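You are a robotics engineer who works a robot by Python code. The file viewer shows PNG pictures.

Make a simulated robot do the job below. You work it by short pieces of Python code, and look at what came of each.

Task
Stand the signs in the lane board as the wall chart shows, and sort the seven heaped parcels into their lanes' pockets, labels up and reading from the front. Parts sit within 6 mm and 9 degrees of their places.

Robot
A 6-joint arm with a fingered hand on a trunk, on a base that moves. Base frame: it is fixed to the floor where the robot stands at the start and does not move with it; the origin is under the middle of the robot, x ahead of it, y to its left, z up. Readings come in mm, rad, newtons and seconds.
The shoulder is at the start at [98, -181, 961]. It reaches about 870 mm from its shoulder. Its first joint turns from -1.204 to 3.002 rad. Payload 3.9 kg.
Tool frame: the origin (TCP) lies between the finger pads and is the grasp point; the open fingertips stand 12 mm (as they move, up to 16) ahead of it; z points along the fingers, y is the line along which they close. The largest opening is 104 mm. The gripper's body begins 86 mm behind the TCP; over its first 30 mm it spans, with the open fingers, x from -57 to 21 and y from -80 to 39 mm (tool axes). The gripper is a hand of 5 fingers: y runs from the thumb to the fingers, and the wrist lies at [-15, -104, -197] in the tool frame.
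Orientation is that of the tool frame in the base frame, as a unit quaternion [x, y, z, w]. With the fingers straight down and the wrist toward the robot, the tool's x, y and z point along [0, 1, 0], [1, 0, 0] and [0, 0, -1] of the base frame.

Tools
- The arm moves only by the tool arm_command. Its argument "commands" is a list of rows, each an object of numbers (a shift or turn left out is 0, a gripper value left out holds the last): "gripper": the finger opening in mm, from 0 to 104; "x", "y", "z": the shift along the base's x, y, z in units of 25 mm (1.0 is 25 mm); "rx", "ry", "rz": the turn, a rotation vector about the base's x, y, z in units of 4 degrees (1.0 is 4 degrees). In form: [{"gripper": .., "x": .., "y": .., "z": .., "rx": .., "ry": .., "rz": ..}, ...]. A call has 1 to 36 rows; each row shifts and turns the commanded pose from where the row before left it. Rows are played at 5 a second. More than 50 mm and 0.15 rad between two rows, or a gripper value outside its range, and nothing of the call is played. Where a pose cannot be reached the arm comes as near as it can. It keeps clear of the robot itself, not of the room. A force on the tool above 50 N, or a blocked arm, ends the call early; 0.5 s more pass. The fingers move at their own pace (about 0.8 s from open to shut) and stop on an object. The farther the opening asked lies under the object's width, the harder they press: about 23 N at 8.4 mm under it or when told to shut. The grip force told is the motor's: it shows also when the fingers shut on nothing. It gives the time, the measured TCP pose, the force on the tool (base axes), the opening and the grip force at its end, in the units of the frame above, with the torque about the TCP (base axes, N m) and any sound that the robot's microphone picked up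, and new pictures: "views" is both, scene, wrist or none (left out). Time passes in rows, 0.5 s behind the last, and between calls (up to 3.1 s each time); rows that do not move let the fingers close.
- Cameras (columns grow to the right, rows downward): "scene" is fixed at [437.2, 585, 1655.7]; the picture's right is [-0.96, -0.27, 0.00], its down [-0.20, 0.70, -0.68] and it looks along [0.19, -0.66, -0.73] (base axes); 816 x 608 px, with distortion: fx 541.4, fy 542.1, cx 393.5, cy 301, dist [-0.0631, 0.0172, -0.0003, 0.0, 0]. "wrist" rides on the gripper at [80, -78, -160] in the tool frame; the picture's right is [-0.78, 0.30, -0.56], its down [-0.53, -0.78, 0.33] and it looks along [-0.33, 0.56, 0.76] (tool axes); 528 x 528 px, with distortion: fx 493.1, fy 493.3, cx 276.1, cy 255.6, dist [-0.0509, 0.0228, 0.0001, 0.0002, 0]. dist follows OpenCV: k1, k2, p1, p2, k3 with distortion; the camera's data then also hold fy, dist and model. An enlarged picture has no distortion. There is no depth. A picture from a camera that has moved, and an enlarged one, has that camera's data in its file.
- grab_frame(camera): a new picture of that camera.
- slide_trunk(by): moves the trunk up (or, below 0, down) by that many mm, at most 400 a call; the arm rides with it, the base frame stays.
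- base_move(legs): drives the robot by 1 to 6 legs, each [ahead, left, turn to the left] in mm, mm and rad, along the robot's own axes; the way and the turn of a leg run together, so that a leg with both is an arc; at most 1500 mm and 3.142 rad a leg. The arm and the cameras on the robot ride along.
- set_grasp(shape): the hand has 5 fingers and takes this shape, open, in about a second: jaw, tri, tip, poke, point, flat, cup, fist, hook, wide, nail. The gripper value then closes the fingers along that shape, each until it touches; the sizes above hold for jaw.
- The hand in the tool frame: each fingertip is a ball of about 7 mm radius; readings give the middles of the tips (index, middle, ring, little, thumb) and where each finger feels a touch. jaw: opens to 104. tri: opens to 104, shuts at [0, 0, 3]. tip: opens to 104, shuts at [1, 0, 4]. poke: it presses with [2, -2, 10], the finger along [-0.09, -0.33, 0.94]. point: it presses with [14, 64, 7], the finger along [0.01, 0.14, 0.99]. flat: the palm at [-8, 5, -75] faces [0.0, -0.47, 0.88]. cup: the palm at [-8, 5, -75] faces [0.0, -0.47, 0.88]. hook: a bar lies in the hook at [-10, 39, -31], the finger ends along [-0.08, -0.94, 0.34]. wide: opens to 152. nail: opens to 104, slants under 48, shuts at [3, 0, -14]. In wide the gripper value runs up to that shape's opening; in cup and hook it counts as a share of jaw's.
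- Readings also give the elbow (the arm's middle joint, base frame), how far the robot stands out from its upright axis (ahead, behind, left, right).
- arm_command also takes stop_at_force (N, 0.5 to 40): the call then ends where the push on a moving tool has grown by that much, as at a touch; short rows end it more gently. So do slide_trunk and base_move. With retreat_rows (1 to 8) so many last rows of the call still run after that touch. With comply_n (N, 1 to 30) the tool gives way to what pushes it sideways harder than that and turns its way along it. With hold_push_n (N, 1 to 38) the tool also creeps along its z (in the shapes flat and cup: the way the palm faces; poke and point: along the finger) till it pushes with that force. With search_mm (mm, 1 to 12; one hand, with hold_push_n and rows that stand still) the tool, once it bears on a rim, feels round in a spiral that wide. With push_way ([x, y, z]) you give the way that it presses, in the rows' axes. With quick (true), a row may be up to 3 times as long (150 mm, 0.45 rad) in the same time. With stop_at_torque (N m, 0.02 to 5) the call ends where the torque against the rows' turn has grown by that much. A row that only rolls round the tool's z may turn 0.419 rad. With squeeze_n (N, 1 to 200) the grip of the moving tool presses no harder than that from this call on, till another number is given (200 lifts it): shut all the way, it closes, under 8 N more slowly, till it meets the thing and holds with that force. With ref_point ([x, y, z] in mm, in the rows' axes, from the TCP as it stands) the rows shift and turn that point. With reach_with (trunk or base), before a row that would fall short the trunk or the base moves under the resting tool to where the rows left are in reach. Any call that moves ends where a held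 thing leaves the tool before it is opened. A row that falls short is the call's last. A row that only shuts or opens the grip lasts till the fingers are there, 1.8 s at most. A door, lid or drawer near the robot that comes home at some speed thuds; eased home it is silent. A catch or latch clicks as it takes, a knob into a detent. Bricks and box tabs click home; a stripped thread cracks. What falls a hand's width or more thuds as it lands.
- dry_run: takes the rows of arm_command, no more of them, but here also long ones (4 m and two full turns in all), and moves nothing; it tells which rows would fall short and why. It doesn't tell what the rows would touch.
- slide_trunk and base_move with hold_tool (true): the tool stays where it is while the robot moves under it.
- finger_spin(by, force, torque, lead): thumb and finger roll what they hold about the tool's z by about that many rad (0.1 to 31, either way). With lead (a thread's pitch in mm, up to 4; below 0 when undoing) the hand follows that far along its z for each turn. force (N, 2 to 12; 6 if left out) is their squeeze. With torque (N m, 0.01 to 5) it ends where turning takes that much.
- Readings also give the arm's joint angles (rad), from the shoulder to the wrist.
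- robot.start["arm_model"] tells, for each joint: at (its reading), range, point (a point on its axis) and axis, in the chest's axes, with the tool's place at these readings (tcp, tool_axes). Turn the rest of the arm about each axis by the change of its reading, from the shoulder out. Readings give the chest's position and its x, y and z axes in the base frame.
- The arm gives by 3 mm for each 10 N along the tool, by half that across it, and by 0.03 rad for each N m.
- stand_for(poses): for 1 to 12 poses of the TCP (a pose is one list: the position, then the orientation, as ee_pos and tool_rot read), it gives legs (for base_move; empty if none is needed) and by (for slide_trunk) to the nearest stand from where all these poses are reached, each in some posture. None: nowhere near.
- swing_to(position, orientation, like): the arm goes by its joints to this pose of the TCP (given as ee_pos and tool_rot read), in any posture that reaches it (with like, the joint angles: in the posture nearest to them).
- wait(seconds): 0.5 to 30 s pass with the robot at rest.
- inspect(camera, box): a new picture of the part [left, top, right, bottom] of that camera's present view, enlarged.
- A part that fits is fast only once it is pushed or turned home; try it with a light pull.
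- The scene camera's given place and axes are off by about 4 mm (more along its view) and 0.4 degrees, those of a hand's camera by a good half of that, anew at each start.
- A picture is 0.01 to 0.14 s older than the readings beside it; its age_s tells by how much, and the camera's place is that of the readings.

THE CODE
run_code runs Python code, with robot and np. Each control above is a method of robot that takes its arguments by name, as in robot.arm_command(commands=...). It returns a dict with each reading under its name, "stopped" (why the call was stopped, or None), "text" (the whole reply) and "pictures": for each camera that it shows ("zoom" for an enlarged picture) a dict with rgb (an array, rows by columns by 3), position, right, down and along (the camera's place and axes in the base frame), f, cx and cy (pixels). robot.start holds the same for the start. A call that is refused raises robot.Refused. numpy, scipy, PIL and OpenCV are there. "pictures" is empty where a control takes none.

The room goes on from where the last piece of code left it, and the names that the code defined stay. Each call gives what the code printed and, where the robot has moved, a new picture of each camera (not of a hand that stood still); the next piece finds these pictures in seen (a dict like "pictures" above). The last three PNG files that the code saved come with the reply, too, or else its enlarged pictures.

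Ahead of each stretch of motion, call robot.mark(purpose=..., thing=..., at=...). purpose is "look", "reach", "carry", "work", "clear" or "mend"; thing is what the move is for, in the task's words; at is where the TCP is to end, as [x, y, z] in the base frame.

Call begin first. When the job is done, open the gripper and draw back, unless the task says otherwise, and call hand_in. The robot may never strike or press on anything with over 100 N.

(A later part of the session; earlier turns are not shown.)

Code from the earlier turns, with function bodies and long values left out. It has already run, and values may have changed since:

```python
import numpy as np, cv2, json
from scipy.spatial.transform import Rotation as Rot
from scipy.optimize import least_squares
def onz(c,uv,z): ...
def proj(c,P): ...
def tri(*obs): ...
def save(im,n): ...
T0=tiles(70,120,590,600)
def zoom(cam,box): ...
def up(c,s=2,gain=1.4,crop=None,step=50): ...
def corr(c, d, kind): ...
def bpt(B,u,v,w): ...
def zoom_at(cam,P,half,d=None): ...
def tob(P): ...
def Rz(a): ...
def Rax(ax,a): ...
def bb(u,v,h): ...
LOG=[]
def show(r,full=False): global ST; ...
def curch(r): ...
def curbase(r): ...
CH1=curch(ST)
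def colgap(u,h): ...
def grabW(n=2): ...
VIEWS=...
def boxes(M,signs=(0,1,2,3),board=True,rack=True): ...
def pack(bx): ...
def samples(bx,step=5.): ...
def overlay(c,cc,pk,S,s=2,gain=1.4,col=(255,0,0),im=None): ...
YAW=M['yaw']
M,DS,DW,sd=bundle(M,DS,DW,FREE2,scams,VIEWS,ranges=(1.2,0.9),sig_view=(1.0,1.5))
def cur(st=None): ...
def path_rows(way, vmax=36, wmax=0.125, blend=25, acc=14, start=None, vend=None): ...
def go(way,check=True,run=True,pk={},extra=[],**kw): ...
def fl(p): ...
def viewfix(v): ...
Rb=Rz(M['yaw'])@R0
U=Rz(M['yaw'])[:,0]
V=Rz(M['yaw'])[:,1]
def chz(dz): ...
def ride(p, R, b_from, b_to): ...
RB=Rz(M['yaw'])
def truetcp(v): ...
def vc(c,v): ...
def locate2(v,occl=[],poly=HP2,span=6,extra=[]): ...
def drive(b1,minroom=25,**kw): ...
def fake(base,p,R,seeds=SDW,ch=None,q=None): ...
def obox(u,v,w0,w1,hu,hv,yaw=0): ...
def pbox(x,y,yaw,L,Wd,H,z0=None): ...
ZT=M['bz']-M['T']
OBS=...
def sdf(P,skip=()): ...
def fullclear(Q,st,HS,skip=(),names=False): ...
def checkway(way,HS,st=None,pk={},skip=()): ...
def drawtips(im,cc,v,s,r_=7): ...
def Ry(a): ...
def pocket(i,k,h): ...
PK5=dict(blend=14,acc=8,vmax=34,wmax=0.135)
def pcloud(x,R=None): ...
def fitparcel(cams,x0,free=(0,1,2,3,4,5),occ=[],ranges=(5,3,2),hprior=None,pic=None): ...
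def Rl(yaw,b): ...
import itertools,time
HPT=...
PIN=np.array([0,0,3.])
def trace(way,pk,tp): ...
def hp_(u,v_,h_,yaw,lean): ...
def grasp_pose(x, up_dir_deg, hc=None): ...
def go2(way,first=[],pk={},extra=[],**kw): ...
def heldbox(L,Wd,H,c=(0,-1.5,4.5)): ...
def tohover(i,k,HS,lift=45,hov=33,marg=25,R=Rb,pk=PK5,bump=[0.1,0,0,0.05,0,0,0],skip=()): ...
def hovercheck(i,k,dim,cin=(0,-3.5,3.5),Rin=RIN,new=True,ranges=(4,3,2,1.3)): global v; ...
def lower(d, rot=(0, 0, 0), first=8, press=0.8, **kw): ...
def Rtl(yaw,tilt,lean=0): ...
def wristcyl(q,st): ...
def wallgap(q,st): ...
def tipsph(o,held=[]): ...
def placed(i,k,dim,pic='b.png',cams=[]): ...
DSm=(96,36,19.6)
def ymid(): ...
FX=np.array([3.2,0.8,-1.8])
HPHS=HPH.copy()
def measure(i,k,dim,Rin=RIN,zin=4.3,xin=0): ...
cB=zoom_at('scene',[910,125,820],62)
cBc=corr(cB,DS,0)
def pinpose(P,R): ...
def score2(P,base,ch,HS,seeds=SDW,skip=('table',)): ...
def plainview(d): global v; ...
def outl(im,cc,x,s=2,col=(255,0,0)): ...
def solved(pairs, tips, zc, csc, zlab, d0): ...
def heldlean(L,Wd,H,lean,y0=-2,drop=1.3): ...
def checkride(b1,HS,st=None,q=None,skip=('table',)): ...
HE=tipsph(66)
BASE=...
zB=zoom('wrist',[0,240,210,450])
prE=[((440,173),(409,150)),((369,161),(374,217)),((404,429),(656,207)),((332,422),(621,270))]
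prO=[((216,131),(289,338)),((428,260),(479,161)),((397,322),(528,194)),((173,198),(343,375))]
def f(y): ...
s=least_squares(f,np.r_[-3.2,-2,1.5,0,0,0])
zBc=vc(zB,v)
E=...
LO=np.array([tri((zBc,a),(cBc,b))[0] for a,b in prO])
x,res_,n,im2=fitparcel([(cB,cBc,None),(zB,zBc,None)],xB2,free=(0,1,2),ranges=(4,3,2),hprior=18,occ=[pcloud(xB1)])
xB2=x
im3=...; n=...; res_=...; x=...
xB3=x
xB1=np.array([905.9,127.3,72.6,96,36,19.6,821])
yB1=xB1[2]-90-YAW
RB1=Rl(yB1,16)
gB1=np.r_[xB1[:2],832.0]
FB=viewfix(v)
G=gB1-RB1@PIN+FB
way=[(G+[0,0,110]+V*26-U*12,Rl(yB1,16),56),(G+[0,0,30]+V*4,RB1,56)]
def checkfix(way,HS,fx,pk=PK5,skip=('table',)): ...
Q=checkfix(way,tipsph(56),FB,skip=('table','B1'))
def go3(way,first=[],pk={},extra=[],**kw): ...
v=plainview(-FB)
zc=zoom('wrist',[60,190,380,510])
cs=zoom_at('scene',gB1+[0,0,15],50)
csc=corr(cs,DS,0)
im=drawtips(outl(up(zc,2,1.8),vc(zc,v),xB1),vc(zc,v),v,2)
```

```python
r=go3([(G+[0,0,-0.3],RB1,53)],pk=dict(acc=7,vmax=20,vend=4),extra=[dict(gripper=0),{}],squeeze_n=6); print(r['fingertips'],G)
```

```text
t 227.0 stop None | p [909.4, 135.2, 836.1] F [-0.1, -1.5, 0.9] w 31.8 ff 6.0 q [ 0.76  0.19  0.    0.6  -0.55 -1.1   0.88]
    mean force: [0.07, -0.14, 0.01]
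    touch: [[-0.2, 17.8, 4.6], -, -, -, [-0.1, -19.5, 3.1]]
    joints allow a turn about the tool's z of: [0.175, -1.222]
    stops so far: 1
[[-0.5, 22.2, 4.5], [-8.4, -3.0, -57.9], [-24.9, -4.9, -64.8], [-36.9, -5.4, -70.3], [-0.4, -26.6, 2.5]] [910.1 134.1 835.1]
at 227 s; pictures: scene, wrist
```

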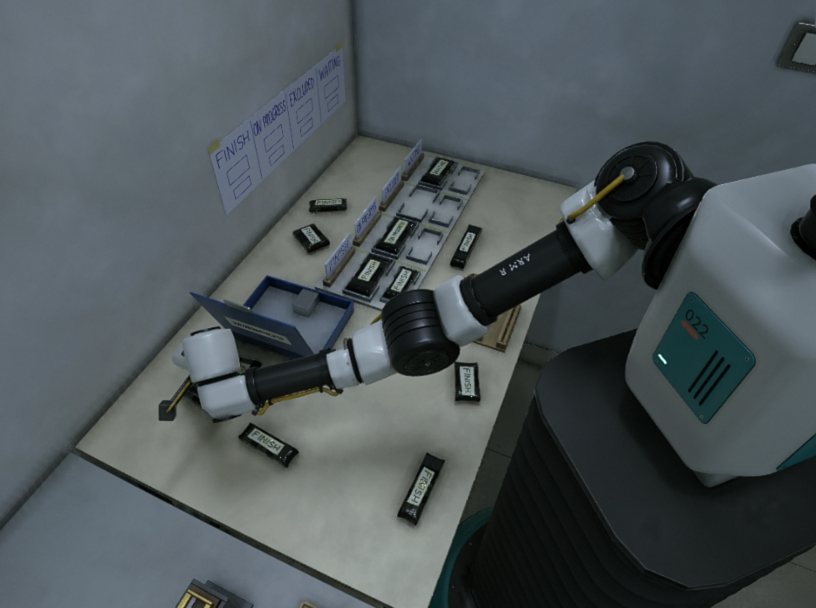

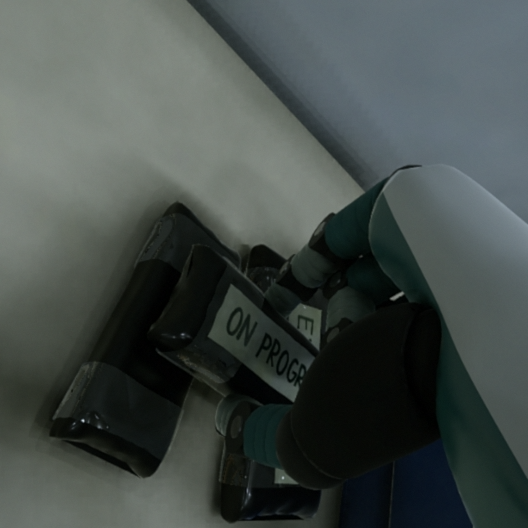

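```python
OBS.pop('B1',None); RP1=Rl(0,16); HSs=tipsph(36,heldlean(97,37,20,16))
for bs in[(-583,539,20),(-583,539,15),(-583,500,20),(-583,500,15),(-583,460,20)]:
    s,q,dd=score2([pinpose(pocket(1,'S',z_),RP1) for z_ in(10,55,120)],bb(*bs),CH1,HE); print(bs,s.round(),q[1].round(2))
b5=bb(-583,505,17)
p,R=cur(); UP=bpt(M,55,606,218)+FB; RU=Rl(12,12)
way=[(p+[0,0,40]+V*8,R,None),(bpt(M,110,612,140)+FB,Rl(0,15),None),(UP,RU,None)]
Q=checkfix(way,HSs,FB,skip=('table','B2','B3')); checkride(b5,HSs,q=Q[-1])
pe,Re=ride(UP,RU,curbase(ST),b5); print(tob(pe)); stf=fake(b5,pe,Re,q=Q[-1])
T=pocket(1,'S',34)-RP1@PIN+FX+RP1@[0,2,0]
Q2=checkway([(T+[0,0,28],RP1,None),(T,RP1,None)],HSs,st=stf,pk=PK5,skip=('table',)); print(Q2[::4].round(2))
```

```text
(-583, 539, 20) [  83.  -33. -117.] [-0.9  1.5  0.   1.6  0.1 -0.5  1.4]
(-583, 539, 15) [115.  84. -63.] [-0.3  1.   0.   1.7  0.4 -0.8  0.6]
(-583, 500, 20) [ 102.   37. -101.] [-0.7  1.3  0.   1.8  0.2 -0.7  1.1]
(-583, 500, 15) [115. 107. -22.] [-0.3  0.9  0.   1.7  0.3 -0.9  0.5]
(-583, 460, 20) [115.  84. -71.] [-0.5  1.   0.   1.8  0.2 -0.9  0.8]
check: rows 10 ikerr 0.0 dq 0.21 margin 0.27 min clear 31 to lid (sphere 19, halfrow 14) self 62
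ride: clear 29 to lid (sphere 19) at 0.15 leg 27 column 51
[ 27.2 295.7 218.2]
check: rows 13 ikerr 0.0 dq 0.14 margin 0.27 min clear 8 to board (sphere 21, halfrow 26) self 64
[[ 0.6  0.2  0.   1.7 -0.3 -1.7  0.3]
 [ 0.5  0.3  0.   1.7 -0.2 -1.7  0.3]
 [ 0.3  0.4  0.   1.8 -0.1 -1.6  0.3]
 [ 0.1  0.6  0.   1.9  0.1 -1.5  0.4]
 [-0.1  0.8  0.   1.9  0.3 -1.2  0.6]
 [-0.3  1.   0.   1.8  0.3 -1.   0.7]
 [-0.3  1.   0.   1.7  0.3 -0.9  0.6]]
at 227 s; pictures: none, as the robot has not moved
```

```python
b5=bb(-583,505,15); robot.mark(purpose='carry',thing='ON PROGRESS small parcel',at=fl(pocket(1,'S',13)))
r=go3(way,pk=PK5)
c,lg,cg=checkride(b5,HSs)
if r and not r['stopped'] and c>20 and r['width']>28:
    r=drive(b5,minroom=-100); BASE+=1; print(tob(cur()[0]))
    if not r['stopped']:
        T=pocket(1,'S',34)-RP1@PIN+np.array([4,2,-1.5])+RP1@[0,2,0]; way=[(T+[0,0,28],RP1,None),(T,RP1,None)]
        Q=checkway(way,HSs,pk=PK5,skip=('table',)); r=go(way,pk=PK5); print(r['fingertips'])
```

```text
t 229.4 stop None | p [820.7, 168.5, 1029.1] F [-0.7, -0.6, 0.2] w 31.8 ff 5.8 q [ 0.55  0.19  0.    1.7  -0.28 -1.73  0.29]
    touch: [[0.1, 18.2, 3.8], -, -, -, [-0.1, -20.2, 3.3]]
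    joints allow a turn about the tool's z of: [1.222, -1.571]
    stops so far: 1
ride: clear 30 to lid (sphere 19) at 0.15 leg 27 column 51
drive: room 115 column 51
t 231.3 stop None | p [738.4, -155.0, 1027.8] F [-1.1, 0.8, -0.4] w 32.3 ff 6.1 q [ 0.56  0.19  0.    1.7  -0.28 -1.73  0.29]
    touch: [[0.0, 18.0, 3.9], -, -, -, [-1.3, -20.0, 3.7]]
    stops so far: 1
base at [-581.7  502.4] 15.5
[ 22.9 280.7 216.9]
check: rows 13 ikerr 0.0 dq 0.13 margin 0.28 min clear 8 to board (sphere 33, halfrow 26) self 57
sim: n 13 err 0.0 margin 0.30 self 61 room 82 dq 0.13 q [-0.22  0.85  0.    1.65  0.3  -0.9   0.47]
t 234.9 stop None | p [622.7, -346.6, 846.7] F [0.0, -0.5, -0.6] w 33.0 ff 6.5 q [-0.24  0.86  0.    1.68  0.29 -0.91  0.49]
    touch: [[0.3, 18.1, 4.1], -, -, -, [-0.4, -20.4, 2.7]]
    joints allow a turn about the tool's z of: [2.793, -2.094]
    stops so far: 1
[[-0.5, 22.2, 4.5], [-9.3, -2.5, -58.3], [-24.5, -3.9, -65.2], [-36.8, -4.8, -70.7], [0.6, -26.9, 3.2]]
at 235 s; pictures: scene, wrist
```

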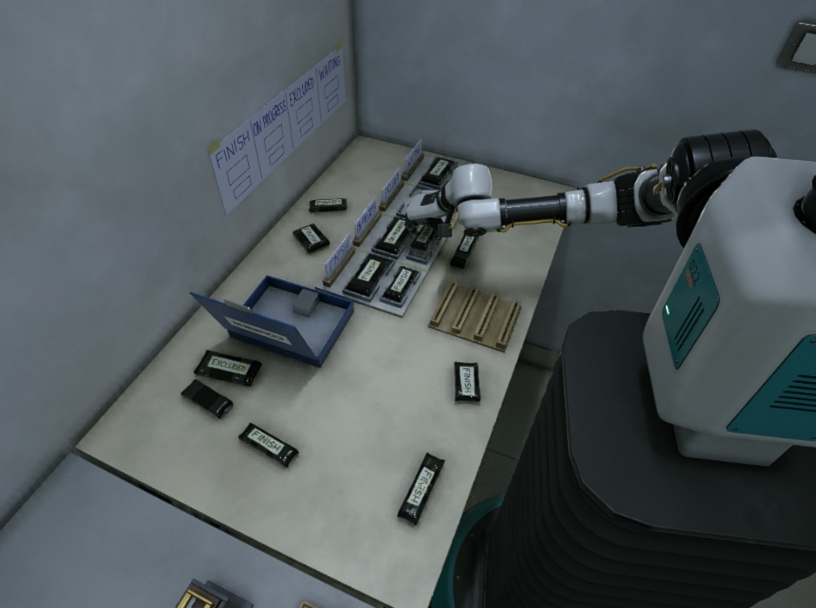

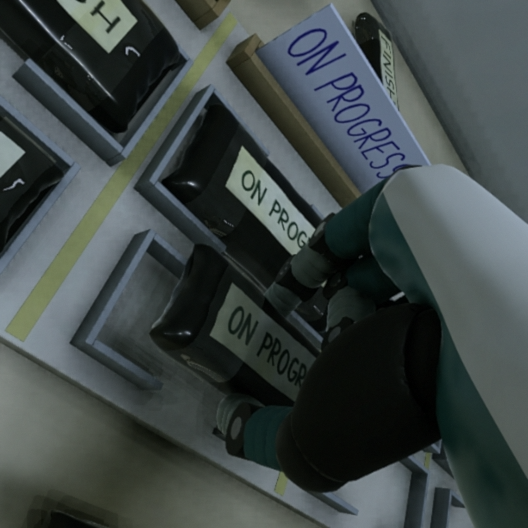

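```python
def newview2(held=None,poly=HPT,span=5,d0=None):
    global v
    if d0 is None: d0=VIEWS[-1]['d'][:3].copy()
    d0=np.r_[d0,0,0,0]
    v=dict(cams=grabW(),st={k:a for k,a in ST.items() if k!='pictures'},base=BASE,signs=(),d0=d0,d=d0.copy()); VIEWS.append(v); p,Rt=truetcp(v)
    oc=[(OBS[k][0],OBS[k][1]+1,OBS[k][2],'') for k in OBS if k.startswith('pk')]
    if held is not None: oc.append((p+Rt@held[0],np.array(held[2])/2+3,Rt@held[1],''))
    locate2(v,occl=oc,span=span,poly=poly); return v
gl=[l for l in LOG if l['t']==227.0][0]; pg,Rg_=cur(gl); pg=pg-FB
cin=Rg_.T@(np.r_[xB1[:2],830.8]-pg); Rin=Rg_.T@Rz(xB1[2]+180); print(cin.round(1),ymid(),Rin.round(2))
HPH=HPHS; v=newview2((cin,Rin,DSm),poly=HPHS,d0=np.array([-4,-2,1.5]))
pt,Rt=truetcp(v); Rt_=RB@np.array([[0,1,0],[-1,0,0],[0,0,1.]])
print('fix',viewfix(v).round(1),'offset',(RB.T@(pt+Rt@cin-pocket(1,'S',9.8))).round(1),np.degrees(RB.T@Rot.from_matrix(Rt@Rin@Rt_.T).as_rotvec()).round(1))
zc=zoom('wrist',[50,180,370,500]); cw=vc(zc,v); im=up(zc,2,2.0)
for P_ in LO: cv2.circle(im,tuple(((proj(cw,pt+Rt@(Rg_.T@(P_-pg)))+.25)*2).astype(int)),4,(0,255,0),1)
save(overlay(zc,cw,pack(boxes(M,())),samples(boxes(M,()),4.),2,2.0,im=im),'a.png')
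```

```text
[-0.2  1.   5.4] -2.2499999999999996 [[-1.  -0.  -0.3]
 [-0.   1.   0. ]
 [ 0.3  0.  -1. ]]
coarse [ 0.5  0.5 -0. ] 0.88 445 view [-3.7 -1.6  1.6  0.4 -0.4  1.3] 429 0.12
fix [ 3.7  1.6 -1.6] offset [ 3.  -1.3 22.6] [ 0.4  0.2 -0.3]
at 235 s; pictures: a.png
```

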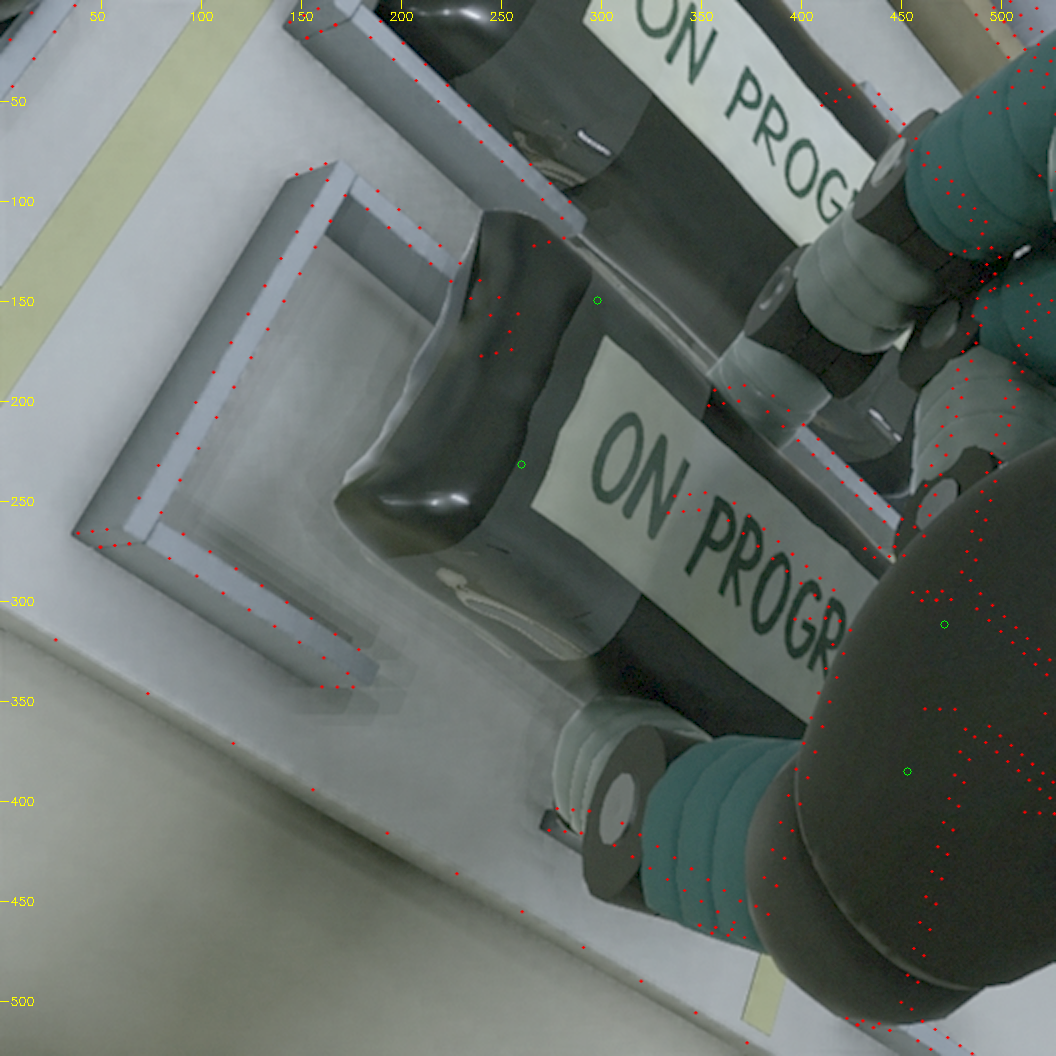

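```python
Lh=(LO-pg)@Rg_
def f(y):
    Rr=Rax([0,0,1],y[3]); return np.r_[(proj(cw,pt+Rt@(cin+Rr@(Lh[0]-cin)+y[:3]))-[302,167.5])*0.23/0.3,(proj(cw,pt+Rt@(cin+Rr@(Lh[3]-cin)+y[:3]))-[265,253])*0.23/0.3,y[2]/0.7,y[3]/1.0,(cin[1]+y[1]-ymid())/1.0]
s=least_squares(f,np.zeros(4)); print(s.x.round(1),s.fun.round(1)); cin2=cin+s.x[:3]
d=RB.T@(pt+Rt@cin2-pocket(1,'S',9.8)); print(d.round(1))
r=lower((d[0]*0.9,d[1]*0.8-0.5,d[2]),(0,0,0),first=7,press=0.8)
c1=zoom_at('scene',pocket(1,'S',10),40); save(up(c1,1,1.8),'a.png'); print(tob(cur()[0]))
```

```text
[-2.5 -3.2 -0.1 -0.4] [ 0.2  0.3 -0.2 -0.2 -0.1 -0.4  0.1]
[-0.2 -3.7 23.3]
t 236.8 stop None | p [622.7, -343.1, 823.5] F [0.6, 0.1, 0.2] w 32.6 ff 6.2 q [-0.19  0.78  0.    1.61  0.24 -0.88  0.43]
    mean force: [-0.22, 0.09, 1.16]
    touch: [[0.2, 18.4, 4.0], -, -, -, [-0.6, -20.3, 3.2]]
    joints allow a turn about the tool's z of: [2.618, -1.92]
    stops so far: 1
went down 23.2 of 23.3
[-64.5  77.9  12.6]
at 237 s; pictures: scene, wrist, a.png
```

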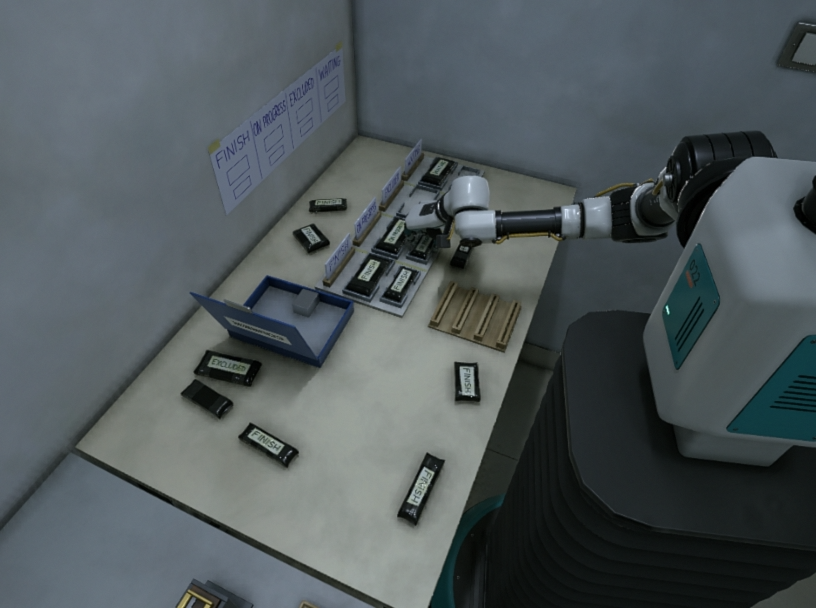

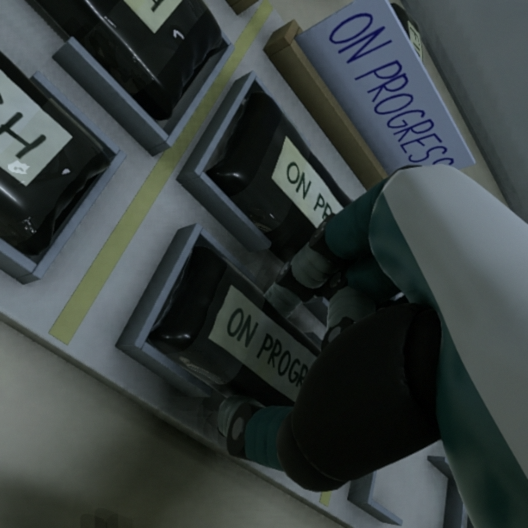

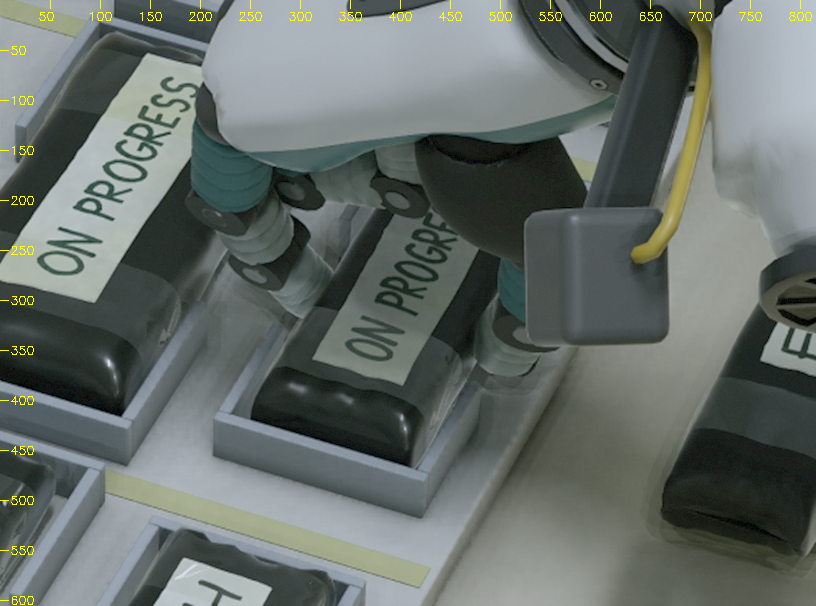

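```python
OBS['pk1S']=obox(M['uS'],72,0,20,19,49)
cB2=zoom_at('scene',[902,125,815],55); cB2c=corr(cB2,DS,0)
x2,res_,n,im2=fitparcel([(cB2,cB2c,None)],xB2,free=(0,1,2),ranges=(3,2,1.5),hprior=18); print(x2,xB2,res_,n)
x3,res_,n,im3=fitparcel([(cB2,cB2c,None)],xB3,free=(0,1,2,3,4),ranges=(3,2,1.5),hprior=19.6); print(x3,xB3,res_,n); save(np.hstack(im2+im3),'a.png')
yB2=xB2[2]-90-YAW; yB3=xB3[2]-90-YAW; gB2=np.r_[xB2[:2],ZT+10.5]; gB3=np.r_[xB3[:2],ZT+11]-Rz(xB3[2])@[30,0,0]
for u_,v_,h_ in[(-583,520,42),(-583,500,47),(-583,520,50),(-583,530,58),(-583,530,66),(-570,500,60),(-570,500,68),(-560,480,68)]:
  for dz in(0,-70):
    P_=[pinpose(gB2+[0,0,z_]+V*z_*.6,Rl(yB2,-27)) for z_ in(0,40,120)]+[pinpose(gB3+[0,0,z_],Rl(yB3,l)) for l in(-38,-43) for z_ in(0,45)]
    s,q,dd=score2(P_,bb(u_,v_,h_),chz(dz),HE); print((u_,v_,h_,dz),round(colgap(u_,h_)),round(np.hypot(u_+320,v_-705)),s.round(),q[0].round(1),q[5].round(1))
```

```text
[899.6  89.9   1.8 119.   52.5  18.  803. ] [900.4  90.    1.6 119.   52.5  18.  803. ] 0.33 116
[903.4 162.  -16.1  97.4  34.6  19.6 803. ] [904.3 161.8 -16.3  96.   36.   19.6 803. ] 0.24 117
(-583, 520, 42, 0) 52 322 [   6.   15.   37.  -82.  -24. -117.  -36.] [ 0.7  0.2  0.   0.5 -0.7 -1.2  2.4] [ 1.  -0.   0.   0.  -1.  -1.2  3. ]
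(-583, 520, 42, -70) 52 322 [ 6. 15. 37. -4. 44.  2. 47.] [ 0.7  0.2  0.   0.9 -0.6 -1.5  2.2] [ 0.8 -0.   0.   0.4 -0.9 -1.5  2.9]
(-583, 500, 47, 0) 51 333 [  6.  15.  37. -41. -45. -81. -30.] [ 0.7  0.2  0.   0.6 -0.6 -1.3  2.4] [ 1.   0.   0.   0.  -1.  -1.3  3. ]
(-583, 500, 47, -70) 51 333 [ 6. 15. 37.  8. 52. 12. 44.] [ 0.6  0.2  0.   0.9 -0.6 -1.5  2.3] [ 0.8  0.   0.   0.5 -0.9 -1.5  2.9]
(-583, 520, 50, 0) 52 322 [  6.  15.  37. -35.  33. -49.  17.] [ 0.5  0.3  0.   0.8 -0.5 -1.4  2.4] [ 0.9  0.1  0.   0.  -0.9 -1.3 -3. ]
(-583, 520, 50, -70) 52 322 [ 6. 15. 37. 47. 52. 33. 56.] [ 0.5  0.3  0.   1.  -0.5 -1.6  2.3] [ 0.7  0.1  0.   0.7 -0.8 -1.6  2.8]
(-583, 530, 58, 0) 53 316 [ 6. 15. 37. 19. 41.  2. 27.] [ 0.3  0.5  0.   1.  -0.3 -1.5  2.4] [ 0.6  0.2  0.   0.6 -0.7 -1.5  3. ]
(-583, 530, 58, -70) 53 316 [ 6. 15. 22. 51. 30. 38. 38.] [ 0.3  0.5  0.   1.2 -0.3 -1.7  2.4] [ 0.5  0.3  0.   1.  -0.7 -1.7  2.8]
(-583, 530, 66, 0) 57 316 [ 6. 15. 32. 17. 33.  2. 19.] [ 0.1  0.6  0.   1.2 -0.1 -1.5  2.6] [ 0.4  0.4  0.   0.8 -0.5 -1.6  3. ]
(-583, 530, 66, -70) 57 316 [-1. 15.  1. 30.  8. 28. 15.] [ 0.   0.8  0.   1.4  0.  -1.7  2.6] [ 0.3  0.4  0.   1.1 -0.5 -1.8  2.9]
(-570, 500, 60, 0) 41 323 [  6.  15.  37.  12.  35. -25.  20.] [ 0.3  0.4  0.   1.  -0.3 -1.5  2.5] [ 0.6  0.2  0.   0.6 -0.7 -1.5  3. ]
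(-570, 500, 60, -70) 41 323 [ 6. 15. 16. 45. 24. 32. 31.] [ 0.3  0.5  0.   1.3 -0.3 -1.7  2.4] [ 0.5  0.2  0.   0.9 -0.7 -1.7  2.8]
(-570, 500, 68, 0) 45 323 [  6.  15.  25.  11.  27. -24.  14.] [ 0.1  0.6  0.   1.2 -0.1 -1.6  2.6] [ 0.4  0.3  0.   0.8 -0.5 -1.6  3. ]
(-570, 500, 68, -70) 45 323 [ -4.  12. -30.  24.   2.  24.   9.] [ 0.   0.7  0.   1.4  0.  -1.8  2.6] [ 0.4  0.4  0.   1.1 -0.5 -1.9  2.9]
(-560, 480, 68, 0) 35 329 [  4.  15.  23.   8.  26. -27.  13.] [ 0.2  0.6  0.   1.2 -0.2 -1.6  2.6] [ 0.5  0.3  0.   0.8 -0.6 -1.7  3. ]
(-560, 480, 68, -70) 35 329 [ -4.  10. -32.  23.   1.  23.   9.] [ 0.1  0.7  0.   1.4 -0.1 -1.8  2.6] [ 0.4  0.4  0.   1.1 -0.6 -1.9  2.9]
at 237 s; pictures: a.png
```

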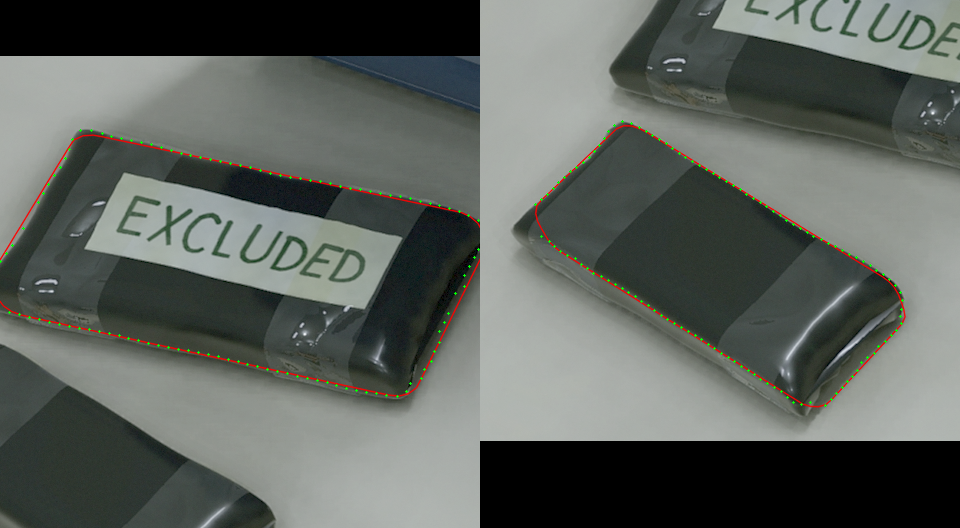

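```python
def pivposes(E2,a1,a2=None,l=78):
    out=[]
    for s_,h_,ln,fr in((15,84,64,0),(45,68,58,0),(66,44,40,0.05),(76,22,22,0.5),(78,11,8,1)):
        yw=a1+((a2 if a2 is not None else a1)-a1)*fr; out.append(pinpose(np.array(E2)+Ry(yw)[:,0]*s_+[0,0,h_],Rl(yw,ln)))
    return out
RES=[]
for bs in itertools.product((-600,-650),(300,350,400),(0,8,16)):
  PP=[pinpose(pocket(i,'S',z_),Rb) for i in(2,3) for z_ in(10,50)]+[pinpose(pocket(2,'L',z_),Rl(0,-25)) for z_ in(10,55)]
  s0,_,_=score2(PP,bb(*bs),chz(-70),HE); s00,_,_=score2(PP,bb(*bs),chz(0),HE); print(bs,s0.round().astype(int),s00.round().astype(int))
```

```text
(-600, 300, 0) [ 92  94  69  69  96 123] [83 92 69 69 34 97]
(-600, 300, 8) [116 132  69  69  96 126] [117 153  69  69  96 130]
(-600, 300, 16) [ 79   6   7 -81  96  84] [117 105  69  52  96 115]
(-600, 350, 0) [108 113  69  69  57 100] [114 125  51  69 -43  -9]
(-600, 350, 8) [117 111  69  69  96 130] [117 142  69  69  -6  88]
(-600, 350, 16) [ 41 -78  25 -26  96  77] [108  77  69  55  75 108]
(-600, 400, 0) [117 130  19  69 -46 -23] [117 151 -53 -32 -71 -55]
(-600, 400, 8) [111  91  69  69  -6  77] [117 124 -37  51 -63 -37]
(-600, 400, 16) [ 11 -96  48  14  77  80] [ 92  58  23  68 -52  38]
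(-650, 300, 0) [ 99 107  69  69 -28  45] [ 87  93  12  69 -56 -38]
(-650, 300, 8) [112 121  69  69  70 108] [117 132  69  69 -40  30]
(-650, 300, 16) [117 100  69  53  96 121] [117 134  69  69  15  95]
(-650, 350, 0) [117 122 -16  58 -54 -40] [116 121 -52 -34 -82 -64]
(-650, 350, 8) [117 140  69  69 -36  30] [117 157 -34  45 -66 -49]
(-650, 350, 16) [98 73 69 60 45 95] [117 114  37  69 -57 -24]
(-650, 400, 0) [117 138 -63 -50 -84 -63] [  88  122  -89  -72 -111  -94]
(-650, 400, 8) [117 130 -51 -25 -78 -56] [ 117  150  -87  -64 -102  -88]
(-650, 400, 16) [ 83  57 -22  60 -63 -36] [117 100 -72 -51 -86 -79]
at 237 s; pictures: none, as the robot has not moved
```

```python
RES=[]
for bs in[(-600,350,6),(-600,320,10),(-620,320,12)]:
  for u_,v_,a1 in itertools.product((-215,-255),(-230,-180,-130),(0,-25,-50)):
    E2=bpt(M,u_,v_,-7.9); s,q,dd=score2(pivposes(E2,a1),bb(*bs),chz(-70),HE); 
    cB_=E2+Ry(-80)[:,0]*48+[0,0,11]; s2,_,_=score2([pinpose(cB_,Ry(-80)),pinpose(cB_,Ry(100)),pinpose(E2+Ry(a1)[:,0]*48+[0,0,11],Ry(a1))],bb(*bs),chz(-70),HE)
    RES.append((bs,(u_,v_,a1),s,s2,q,dd))
RES.sort(key=lambda r:-min(r[2].min(),r[3].min()))
for bs,k,s,s2,q,dd in RES[:16]: print(bs,k,s.round(),s2.round(),q[0].round(1),dd[0].round())
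```

```text
(-600, 350, 6) (-255, -130, -50) [30. 36. 40. 57. 87.] [59. 35. 96.] [ 0.2  0.3  0.   1.5 -0.9 -1.9  0.3] [54. 71. 30.]
(-600, 320, 10) (-215, -180, -50) [31. 38. 43. 63. 99.] [71. 23. 64.] [ 0.2  0.4  0.   1.4 -0.8 -1.9  0.3] [88. 69. 31.]
(-600, 320, 10) (-215, -130, -50) [23. 29. 36. 52. 79.] [ 50.  42. 103.] [ 0.2  0.3  0.   1.4 -0.9 -1.9  0.3] [54. 58. 23.]
(-620, 320, 12) (-215, -130, -50) [22. 29. 36. 53. 81.] [ 52.  40. 110.] [ 0.3  0.3  0.   1.4 -0.9 -1.9  0.3] [66. 64. 22.]
(-620, 320, 12) (-215, -180, -50) [ 32.  38.  45.  65. 101.] [74. 22. 60.] [ 0.3  0.4  0.   1.3 -0.8 -1.8  0.4] [98. 75. 32.]
(-600, 350, 6) (-215, -130, -25) [ 59.  37.  55. 103. 104.] [63. 15. 62.] [ 0.   0.3  0.   1.7 -0.9 -1.5  0.1] [49. 85. 97.]
(-600, 350, 6) (-215, -130, -50) [41. 46. 52. 66. 91.] [ 63.  15. 110.] [ 0.3  0.3  0.   1.3 -0.9 -1.8  0.3] [54. 62. 41.]
(-600, 320, 10) (-255, -130, -50) [12. 19. 25. 43. 77.] [48. 67. 74.] [ 0.1  0.3  0.   1.6 -0.9 -1.9  0.3] [55. 68. 12.]
(-620, 320, 12) (-255, -130, -50) [10. 17. 23. 43. 78.] [50. 69. 63.] [ 0.1  0.4  0.   1.5 -0.9 -2.   0.3] [67. 72. 10.]
(-600, 350, 6) (-255, -180, -50) [ 38.  44.  48.  69. 110.] [ 83.  16. -23.] [ 0.2  0.4  0.   1.5 -0.8 -1.8  0.3] [91. 81. 38.]
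(-600, 350, 6) (-215, -180, -50) [ 52.  57.  62.  78. 108.] [ 82. -30. 100.] [ 0.3  0.4  0.   1.3 -0.8 -1.7  0.3] [85. 72. 52.]
(-600, 320, 10) (-215, -130, -25) [59. 36. 54. 92. 89.] [ 50.  42. -36.] [-0.   0.3  0.   1.8 -0.9 -1.6  0.1] [49. 84. 81.]
(-620, 320, 12) (-215, -130, -25) [71. 49. 69. 92. 96.] [ 52.  40. -39.] [-0.   0.3  0.   1.7 -0.9 -1.6  0.2] [61. 87. 77.]
(-600, 350, 6) (-215, -180, -25) [ 95.  86.  99. 116. 103.] [ 82. -30. -44.] [-0.   0.5  0.   1.7 -0.7 -1.5  0.2] [ 97.  95. 101.]
(-600, 320, 10) (-215, -230, -50) [ 43.  49.  56.  80. 110.] [ 81. -49. -36.] [ 0.2  0.5  0.   1.3 -0.7 -1.8  0.4] [119.  82.  43.]
(-600, 350, 6) (-255, -230, -50) [51. 56. 62. 88. 97.] [ 81. -53. -52.] [ 0.2  0.6  0.   1.4 -0.7 -1.8  0.3] [123.  94.  51.]
at 237 s; pictures: none, as the robot has not moved
```

```python
OBS['B2']=pbox(*xB2[:6]); b6=bb(-583,515,50); RG3=Rl(yB3,-42)
pr,Rr=ride(bpt(M,55,632,214),Rl(-48,-18),b6,curbase(ST)); print(tob(pr))
p,R=cur(); HE=tipsph(52); way=[(p+[0,0,48],R,46),(pr,Rr,54)]
Q=checkway(way,HE,pk=PK5,skip=('table','pk1S','board')); print(Q[::4].round(2)); checkride(b6,HE,q=Q[-1])
pe,Re=ride(pr,Rr,curbase(ST),b6); stf=fake(b6,pe-[0,0,70],Re,ch=chz(-70),q=Q[-1]); print(fullclear(Q[-1:],stf,HE,('table',),True))
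G3=gB3-RG3@PIN
Q2=checkway([(G3+[0,0,32],RG3,54)],HE,st=stf,pk=PK5,skip=('table',)); print(Q2[::4].round(2))
```

```text
[ 10.2 237.  214. ]
check: rows 16 ikerr 0.0 dq 0.13 margin 0.13 min clear 3 to pk1L (sphere 0, halfrow 0) self 56
[[-0.2  0.8  0.   1.6  0.2 -0.9  0.4]
 [-0.2  0.8  0.   1.7  0.3 -0.9  0.5]
 [-0.2  0.9  0.   1.8  0.3 -1.1  0.7]
 [-0.1  0.8  0.   1.8  0.1 -1.3  0.9]
 [ 0.1  0.6  0.   1.8 -0.  -1.5  1. ]
 [ 0.2  0.5  0.   1.8 -0.2 -1.6  1.1]
 [ 0.3  0.3  0.   1.8 -0.3 -1.8  1.3]
 [ 0.5  0.2  0.   1.7 -0.5 -1.8  1.4]
 [ 0.5  0.2  0.   1.7 -0.5 -1.9  1.5]]
ride: clear 32 to lid (sphere 1) at 0.65 leg 40 column 51
(np.float64(43.019832214021626), 'lid', 9, 0, np.float64(60.480435895896136))
check: rows 11 ikerr 0.0 dq 0.17 margin 0.13 min clear 20 to B3 (sphere 0, halfrow 22) self 44
[[ 0.5  0.2  0.   1.7 -0.5 -1.9  1.5]
 [ 0.5  0.2  0.   1.6 -0.6 -1.9  1.6]
 [ 0.5  0.2  0.   1.5 -0.7 -1.8  1.8]
 [ 0.5  0.1  0.   1.3 -0.8 -1.7  2.1]
 [ 0.6  0.1  0.   1.1 -0.8 -1.7  2.5]
 [ 0.7  0.1  0.   0.8 -0.8 -1.7  2.7]]
at 237 s; pictures: none, as the robot has not moved
```

```python
robot.mark(purpose='reach',thing='face-down small parcel on the left heap',at=fl(G3))
r=go2(way,first=[dict(gripper=46)],pk=PK5)
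ims=placed(1,'S',DSm); save(ims[0],'a.png')
c,lg,cg=checkride(b6,HE)
if r and not r['stopped'] and c>22:
    r=drive(b6,minroom=-100); BASE+=1; print(tob(cur()[0]))
    if not r['stopped']:
        r=show(robot.slide_trunk(by=-70)); print(tob(cur()[0]),r['chest position'],r['chest axes'],r['stands out'],curch(r))
```

```text
sim: n 17 err 0.0 margin 0.14 self 57 room 59 dq 0.12 q [ 0.51  0.22  0.    1.65 -0.5  -1.87  1.51]
t 241.8 stop None | p [719.1, -195.9, 1023.8] F [0.1, -0.3, 0.5] w 53.5 ff 0.0 q [ 0.51  0.21  0.    1.67 -0.5  -1.88  1.5 ]
    joints allow a turn about the tool's z of: [0.175, -3.491]
    stops so far: 1
lane 1 S du,dv [ 0.8 -3.7] yaw 0.3 0.14 38
ride: clear 30 to lid (sphere 1) at 0.65 leg 40 column 51
drive: room 100 column 51
t 244.0 stop None | p [821.6, 192.7, 1022.8] F [0.0, -0.1, 0.1] w 53.5 ff 0.0 q [ 0.51  0.21  0.    1.67 -0.5  -1.88  1.51]
    stops so far: 1
base at [-585.   515.2] 50.8
[ 55.2 636.7 211.9]
t 245.5 stop None | p [820.9, 192.5, 954.5] F [-0.1, -0.1, 0.1] w 53.5 ff 0.0 q [ 0.52  0.23  0.    1.71 -0.5  -1.9   1.5 ]
    stops so far: 1
[ 54.5 636.4 143.6] [160.6, 152.6, 1227.5] [[0.7399, 0.6713, -0.0437], [-0.6719, 0.7407, 0.0026], [0.0341, 0.0275, 0.999]] [515.0, 326.0, 296.0, 469.0] (array([ -15.5,   -2.2, 1227.5]), array([[ 1.,  0.,  0.],
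       [-0.,  1., -0.],
       [-0.,  0.,  1.]]))
at 245 s; pictures: scene, wrist, a.png
```

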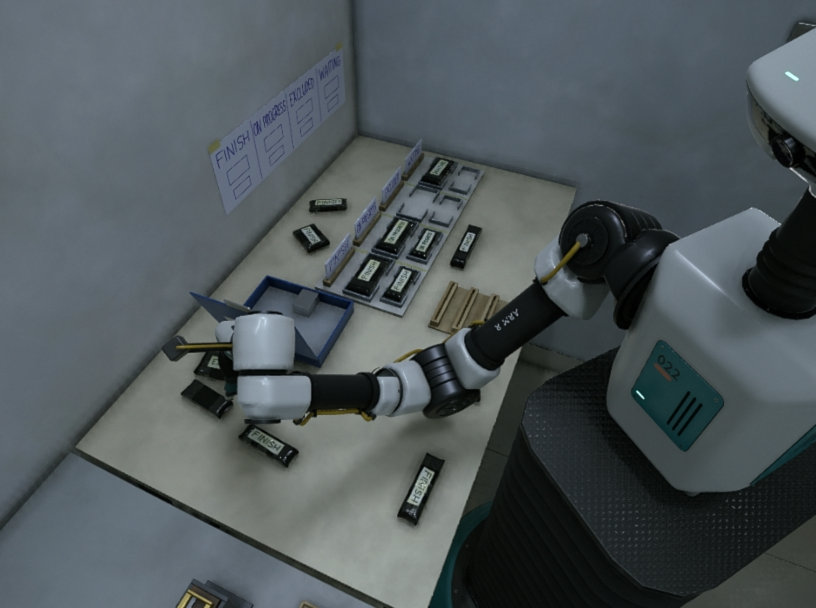

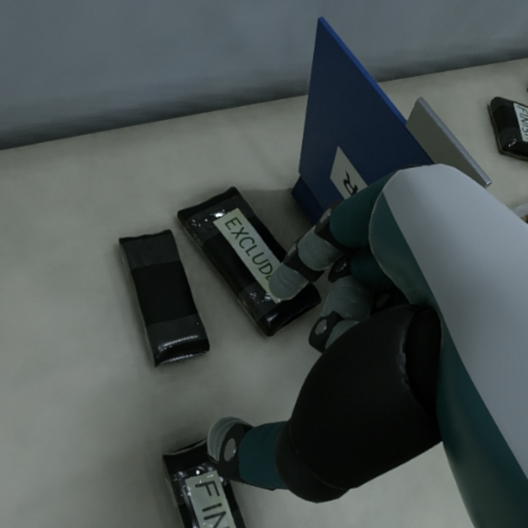

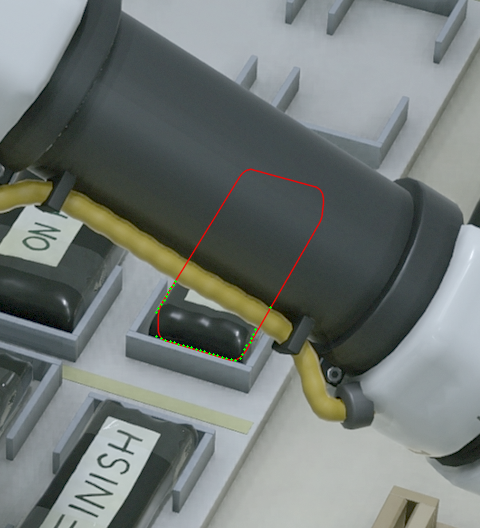

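```python
LE=np.array([onz(cBc,b,ZT+18.1) for a,b in prE]); print(LE.round(1))
v=plainview(np.array([-4,-6,-0.2])); zc=zoom('wrist',[90,170,350,430]); z2=zoom('wrist',[140,408,260,528])
c7=[t for t in T0]; 
cs7=zoom_at('scene',bpt(M,-9,652,5),50)
im=up(zc,2,2.0); cw=vc(zc,v); outl(im,cw,xB2,2,(0,255,0)); outl(im,cw,xB3,2,(0,255,255))
for P_ in LE: cv2.circle(im,tuple(((proj(cw,P_)+.25)*2).astype(int)),4,(255,0,0),1)
save(im,'a.png')
x7,res_,n,ims=fitparcel([(t,corr(t,DS,0),None) for t in T0 if 20<proj(corr(t,DS,0),OBS['s7'][0])[0]<796 and 20<proj(corr(t,DS,0),OBS['s7'][0])[1]<588][:1],[*OBS['s7'][0][:2],np.degrees(np.arctan2(OBS['s7'][2][1,0],OBS['s7'][2][0,0])),106,35,21,ZT],free=(0,1,2,3,4),ranges=(3,2),hprior=21); print(x7,res_,tob(np.r_[x7[:2],ZT]))
im=up(z2,1,2.0); outl(im,vc(z2,v),x7,1); save(np.hstack([ims[0],im]),'b.png')
```

```text
[[938.   77.3 821.1]
 [936.  102.2 821.1]
 [857.6  76.4 821.1]
 [857.5  99.7 821.1]]
[758.4 218.1 -14.2 105.3  34.3  21.  803. ] 0.32 [-11.  652.7  -7.9]
at 245 s; pictures: a.png, b.png
```

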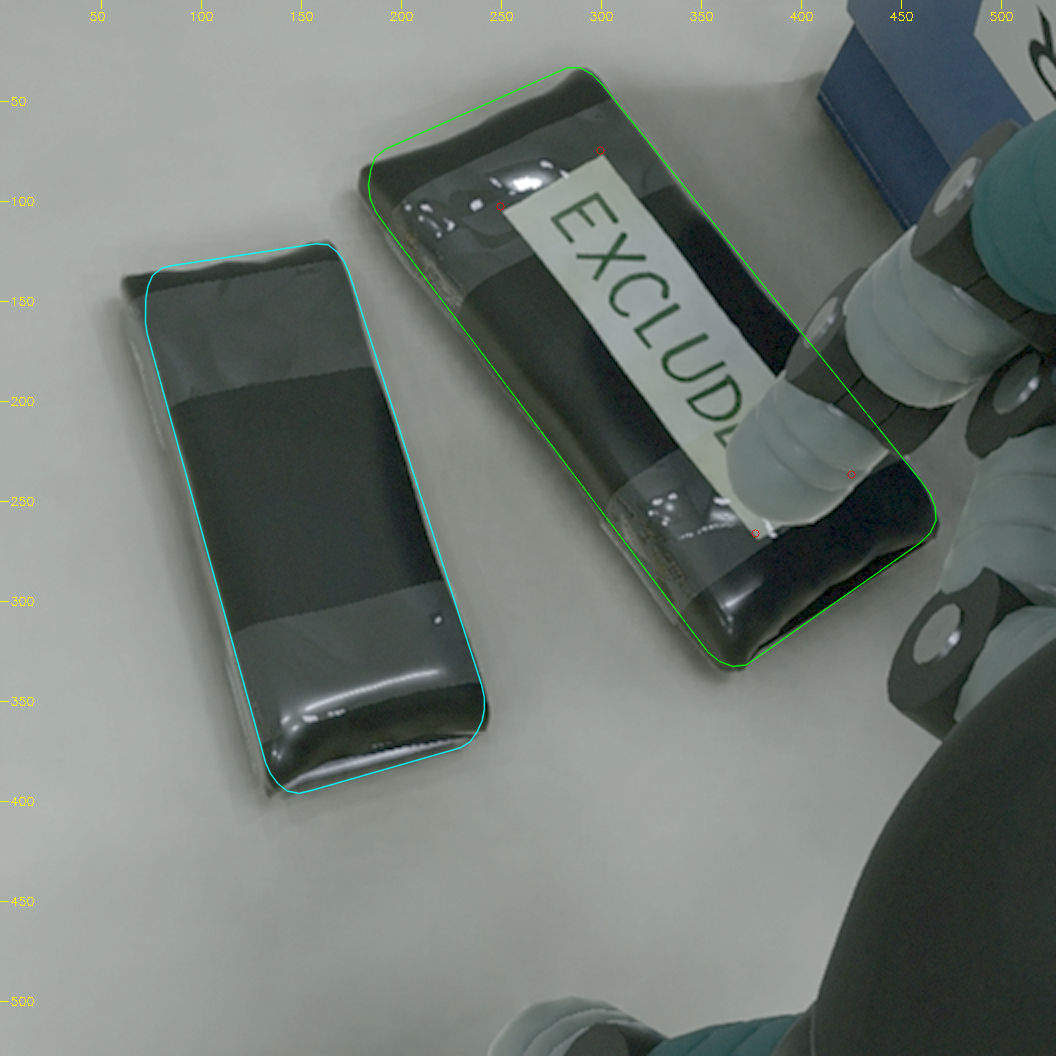

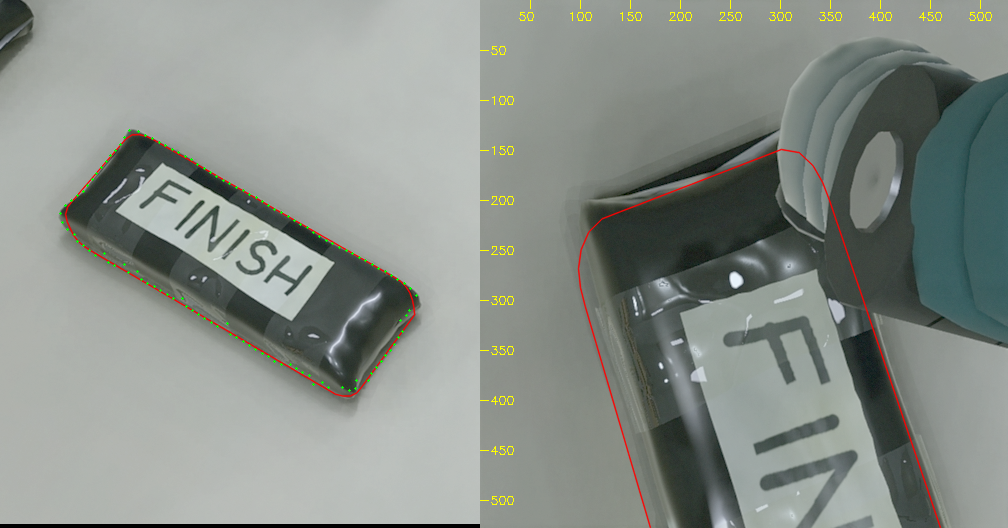

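```python
x7[3]+=3; OBS['s7']=pbox(*x7[:6]); xB3[:3]=[904.6,161.9,-16.2]; OBS['B3']=pbox(*xB3[:6]); yB3=xB3[2]-90-YAW
def tipsph(o,held=[]):
    a=o/2; S=[(0,a+7,4,7),(0,-a-8,3,8),(2,a*.8+15,-16,9),(5,a*.5+27,-38,10),(-10,29,-36,10),(-10,1,-34,9),(8,26,-80,13),(-12,27,-82,13),(-30,25,-82,13),(-45,20,-80,13),
       (-28,24,-43,9),(-27,-2,-42,8),(-42,17,-52,9),(-39,-3,-50,8),(0,-a*.8-22,-20,10),(0,-a*.45-32,-47,15),(0,-42,-75,18),(-18,-8,-103,38),(-15,-52,-130,42),(86,-86,-170,30)]
    return np.array(S+list(held),float)
HE=tipsph(52)
for lean,off in((-42,30),(-42,27),(-39,28),(-36,28)):
    R_=Rl(yB3,lean); P_=np.r_[xB3[:2],ZT+11.5]-Rz(xB3[2])@[off,0,0]-R_@PIN; S_=P_+HE[:,:3]@R_.T
    out=[]
    for k in('s7','table','B2','B3'):
        D=sdf(S_,[n for n in OBS if n!=k])[:,0]-HE[:,3]; D[:2]+=100*(k in('table','B3')); out.append((k,round(D.min(),1),int(D.argmin())))
    print(lean,off,out,score2([(P_,R_)],curbase(ST),curch(ST),HE)[0:2])
```

```text
-42 30 [('s7', np.float64(0.0), 13), ('table', np.float64(15.3), 12), ('B2', np.float64(16.1), 0), ('B3', np.float64(10.0), 5)] (array([41.7]), array([[ 0.7,  0.1,  0. ,  0.8, -0.8, -1.6,  2.8]]))
-42 27 [('s7', np.float64(2.8), 13), ('table', np.float64(15.3), 12), ('B2', np.float64(15.1), 0), ('B3', np.float64(7.9), 5)] (array([41.1]), array([[ 0.7,  0.1,  0. ,  0.8, -0.8, -1.6,  2.8]]))
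-39 28 [('s7', np.float64(4.2), 13), ('table', np.float64(18.5), 2), ('B2', np.float64(15.5), 0), ('B3', np.float64(9.1), 5)] (array([50.]), array([[ 0.7,  0.1,  0. ,  0.8, -0.8, -1.7,  2.8]]))
-36 28 [('s7', np.float64(7.1), 13), ('table', np.float64(19.0), 2), ('B2', np.float64(15.5), 0), ('B3', np.float64(9.7), 5)] (array([58.2]), array([[ 0.7,  0.1,  0. ,  0.8, -0.7, -1.7,  2.7]]))
at 245 s; pictures: none, as the robot has not moved
```

```python
FB=np.array([4,6,0.4]); RG3=Rl(yB3,-41); gB3=np.r_[xB3[:2],ZT+11.5]-Rz(xB3[2])@[28,0,0]; G3=gB3-RG3@PIN+FB
way=[(G3+[0,0,26],RG3,54)]
Q=checkfix(way,HE,FB,skip=('table',)); print(Q[-1].round(2))
r=go3(way,pk=dict(PK5,vmax=28,vend=5))
v=plainview(-FB); zc=zoom('wrist',[20,170,380,528]); cw=vc(zc,v); im=up(zc,2,2.0); outl(im,cw,xB2,2,(0,255,0)); outl(im,cw,xB3,2,(0,255,255))
for P_ in LE: cv2.circle(im,tuple(((proj(cw,P_)+.25)*2).astype(int)),4,(255,0,0),1)
save(drawtips(im,cw,v,2),'a.png')
```

```text
check: rows 11 ikerr 0.0 dq 0.17 margin 0.11 min clear 16 to B3 (sphere 0, halfrow 22) self 48
[ 0.7  0.1  0.   0.8 -0.8 -1.7  2.7]
t 248.1 stop None | p [879.6, 177.0, 841.6] F [-0.6, 0.9, -0.3] w 53.5 ff 0.0 q [ 0.7   0.13  0.    0.83 -0.81 -1.7   2.73]
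    joints allow a turn about the tool's z of: [0.349, -5.411]
    stops so far: 1
at 248 s; pictures: scene, wrist, a.png
```

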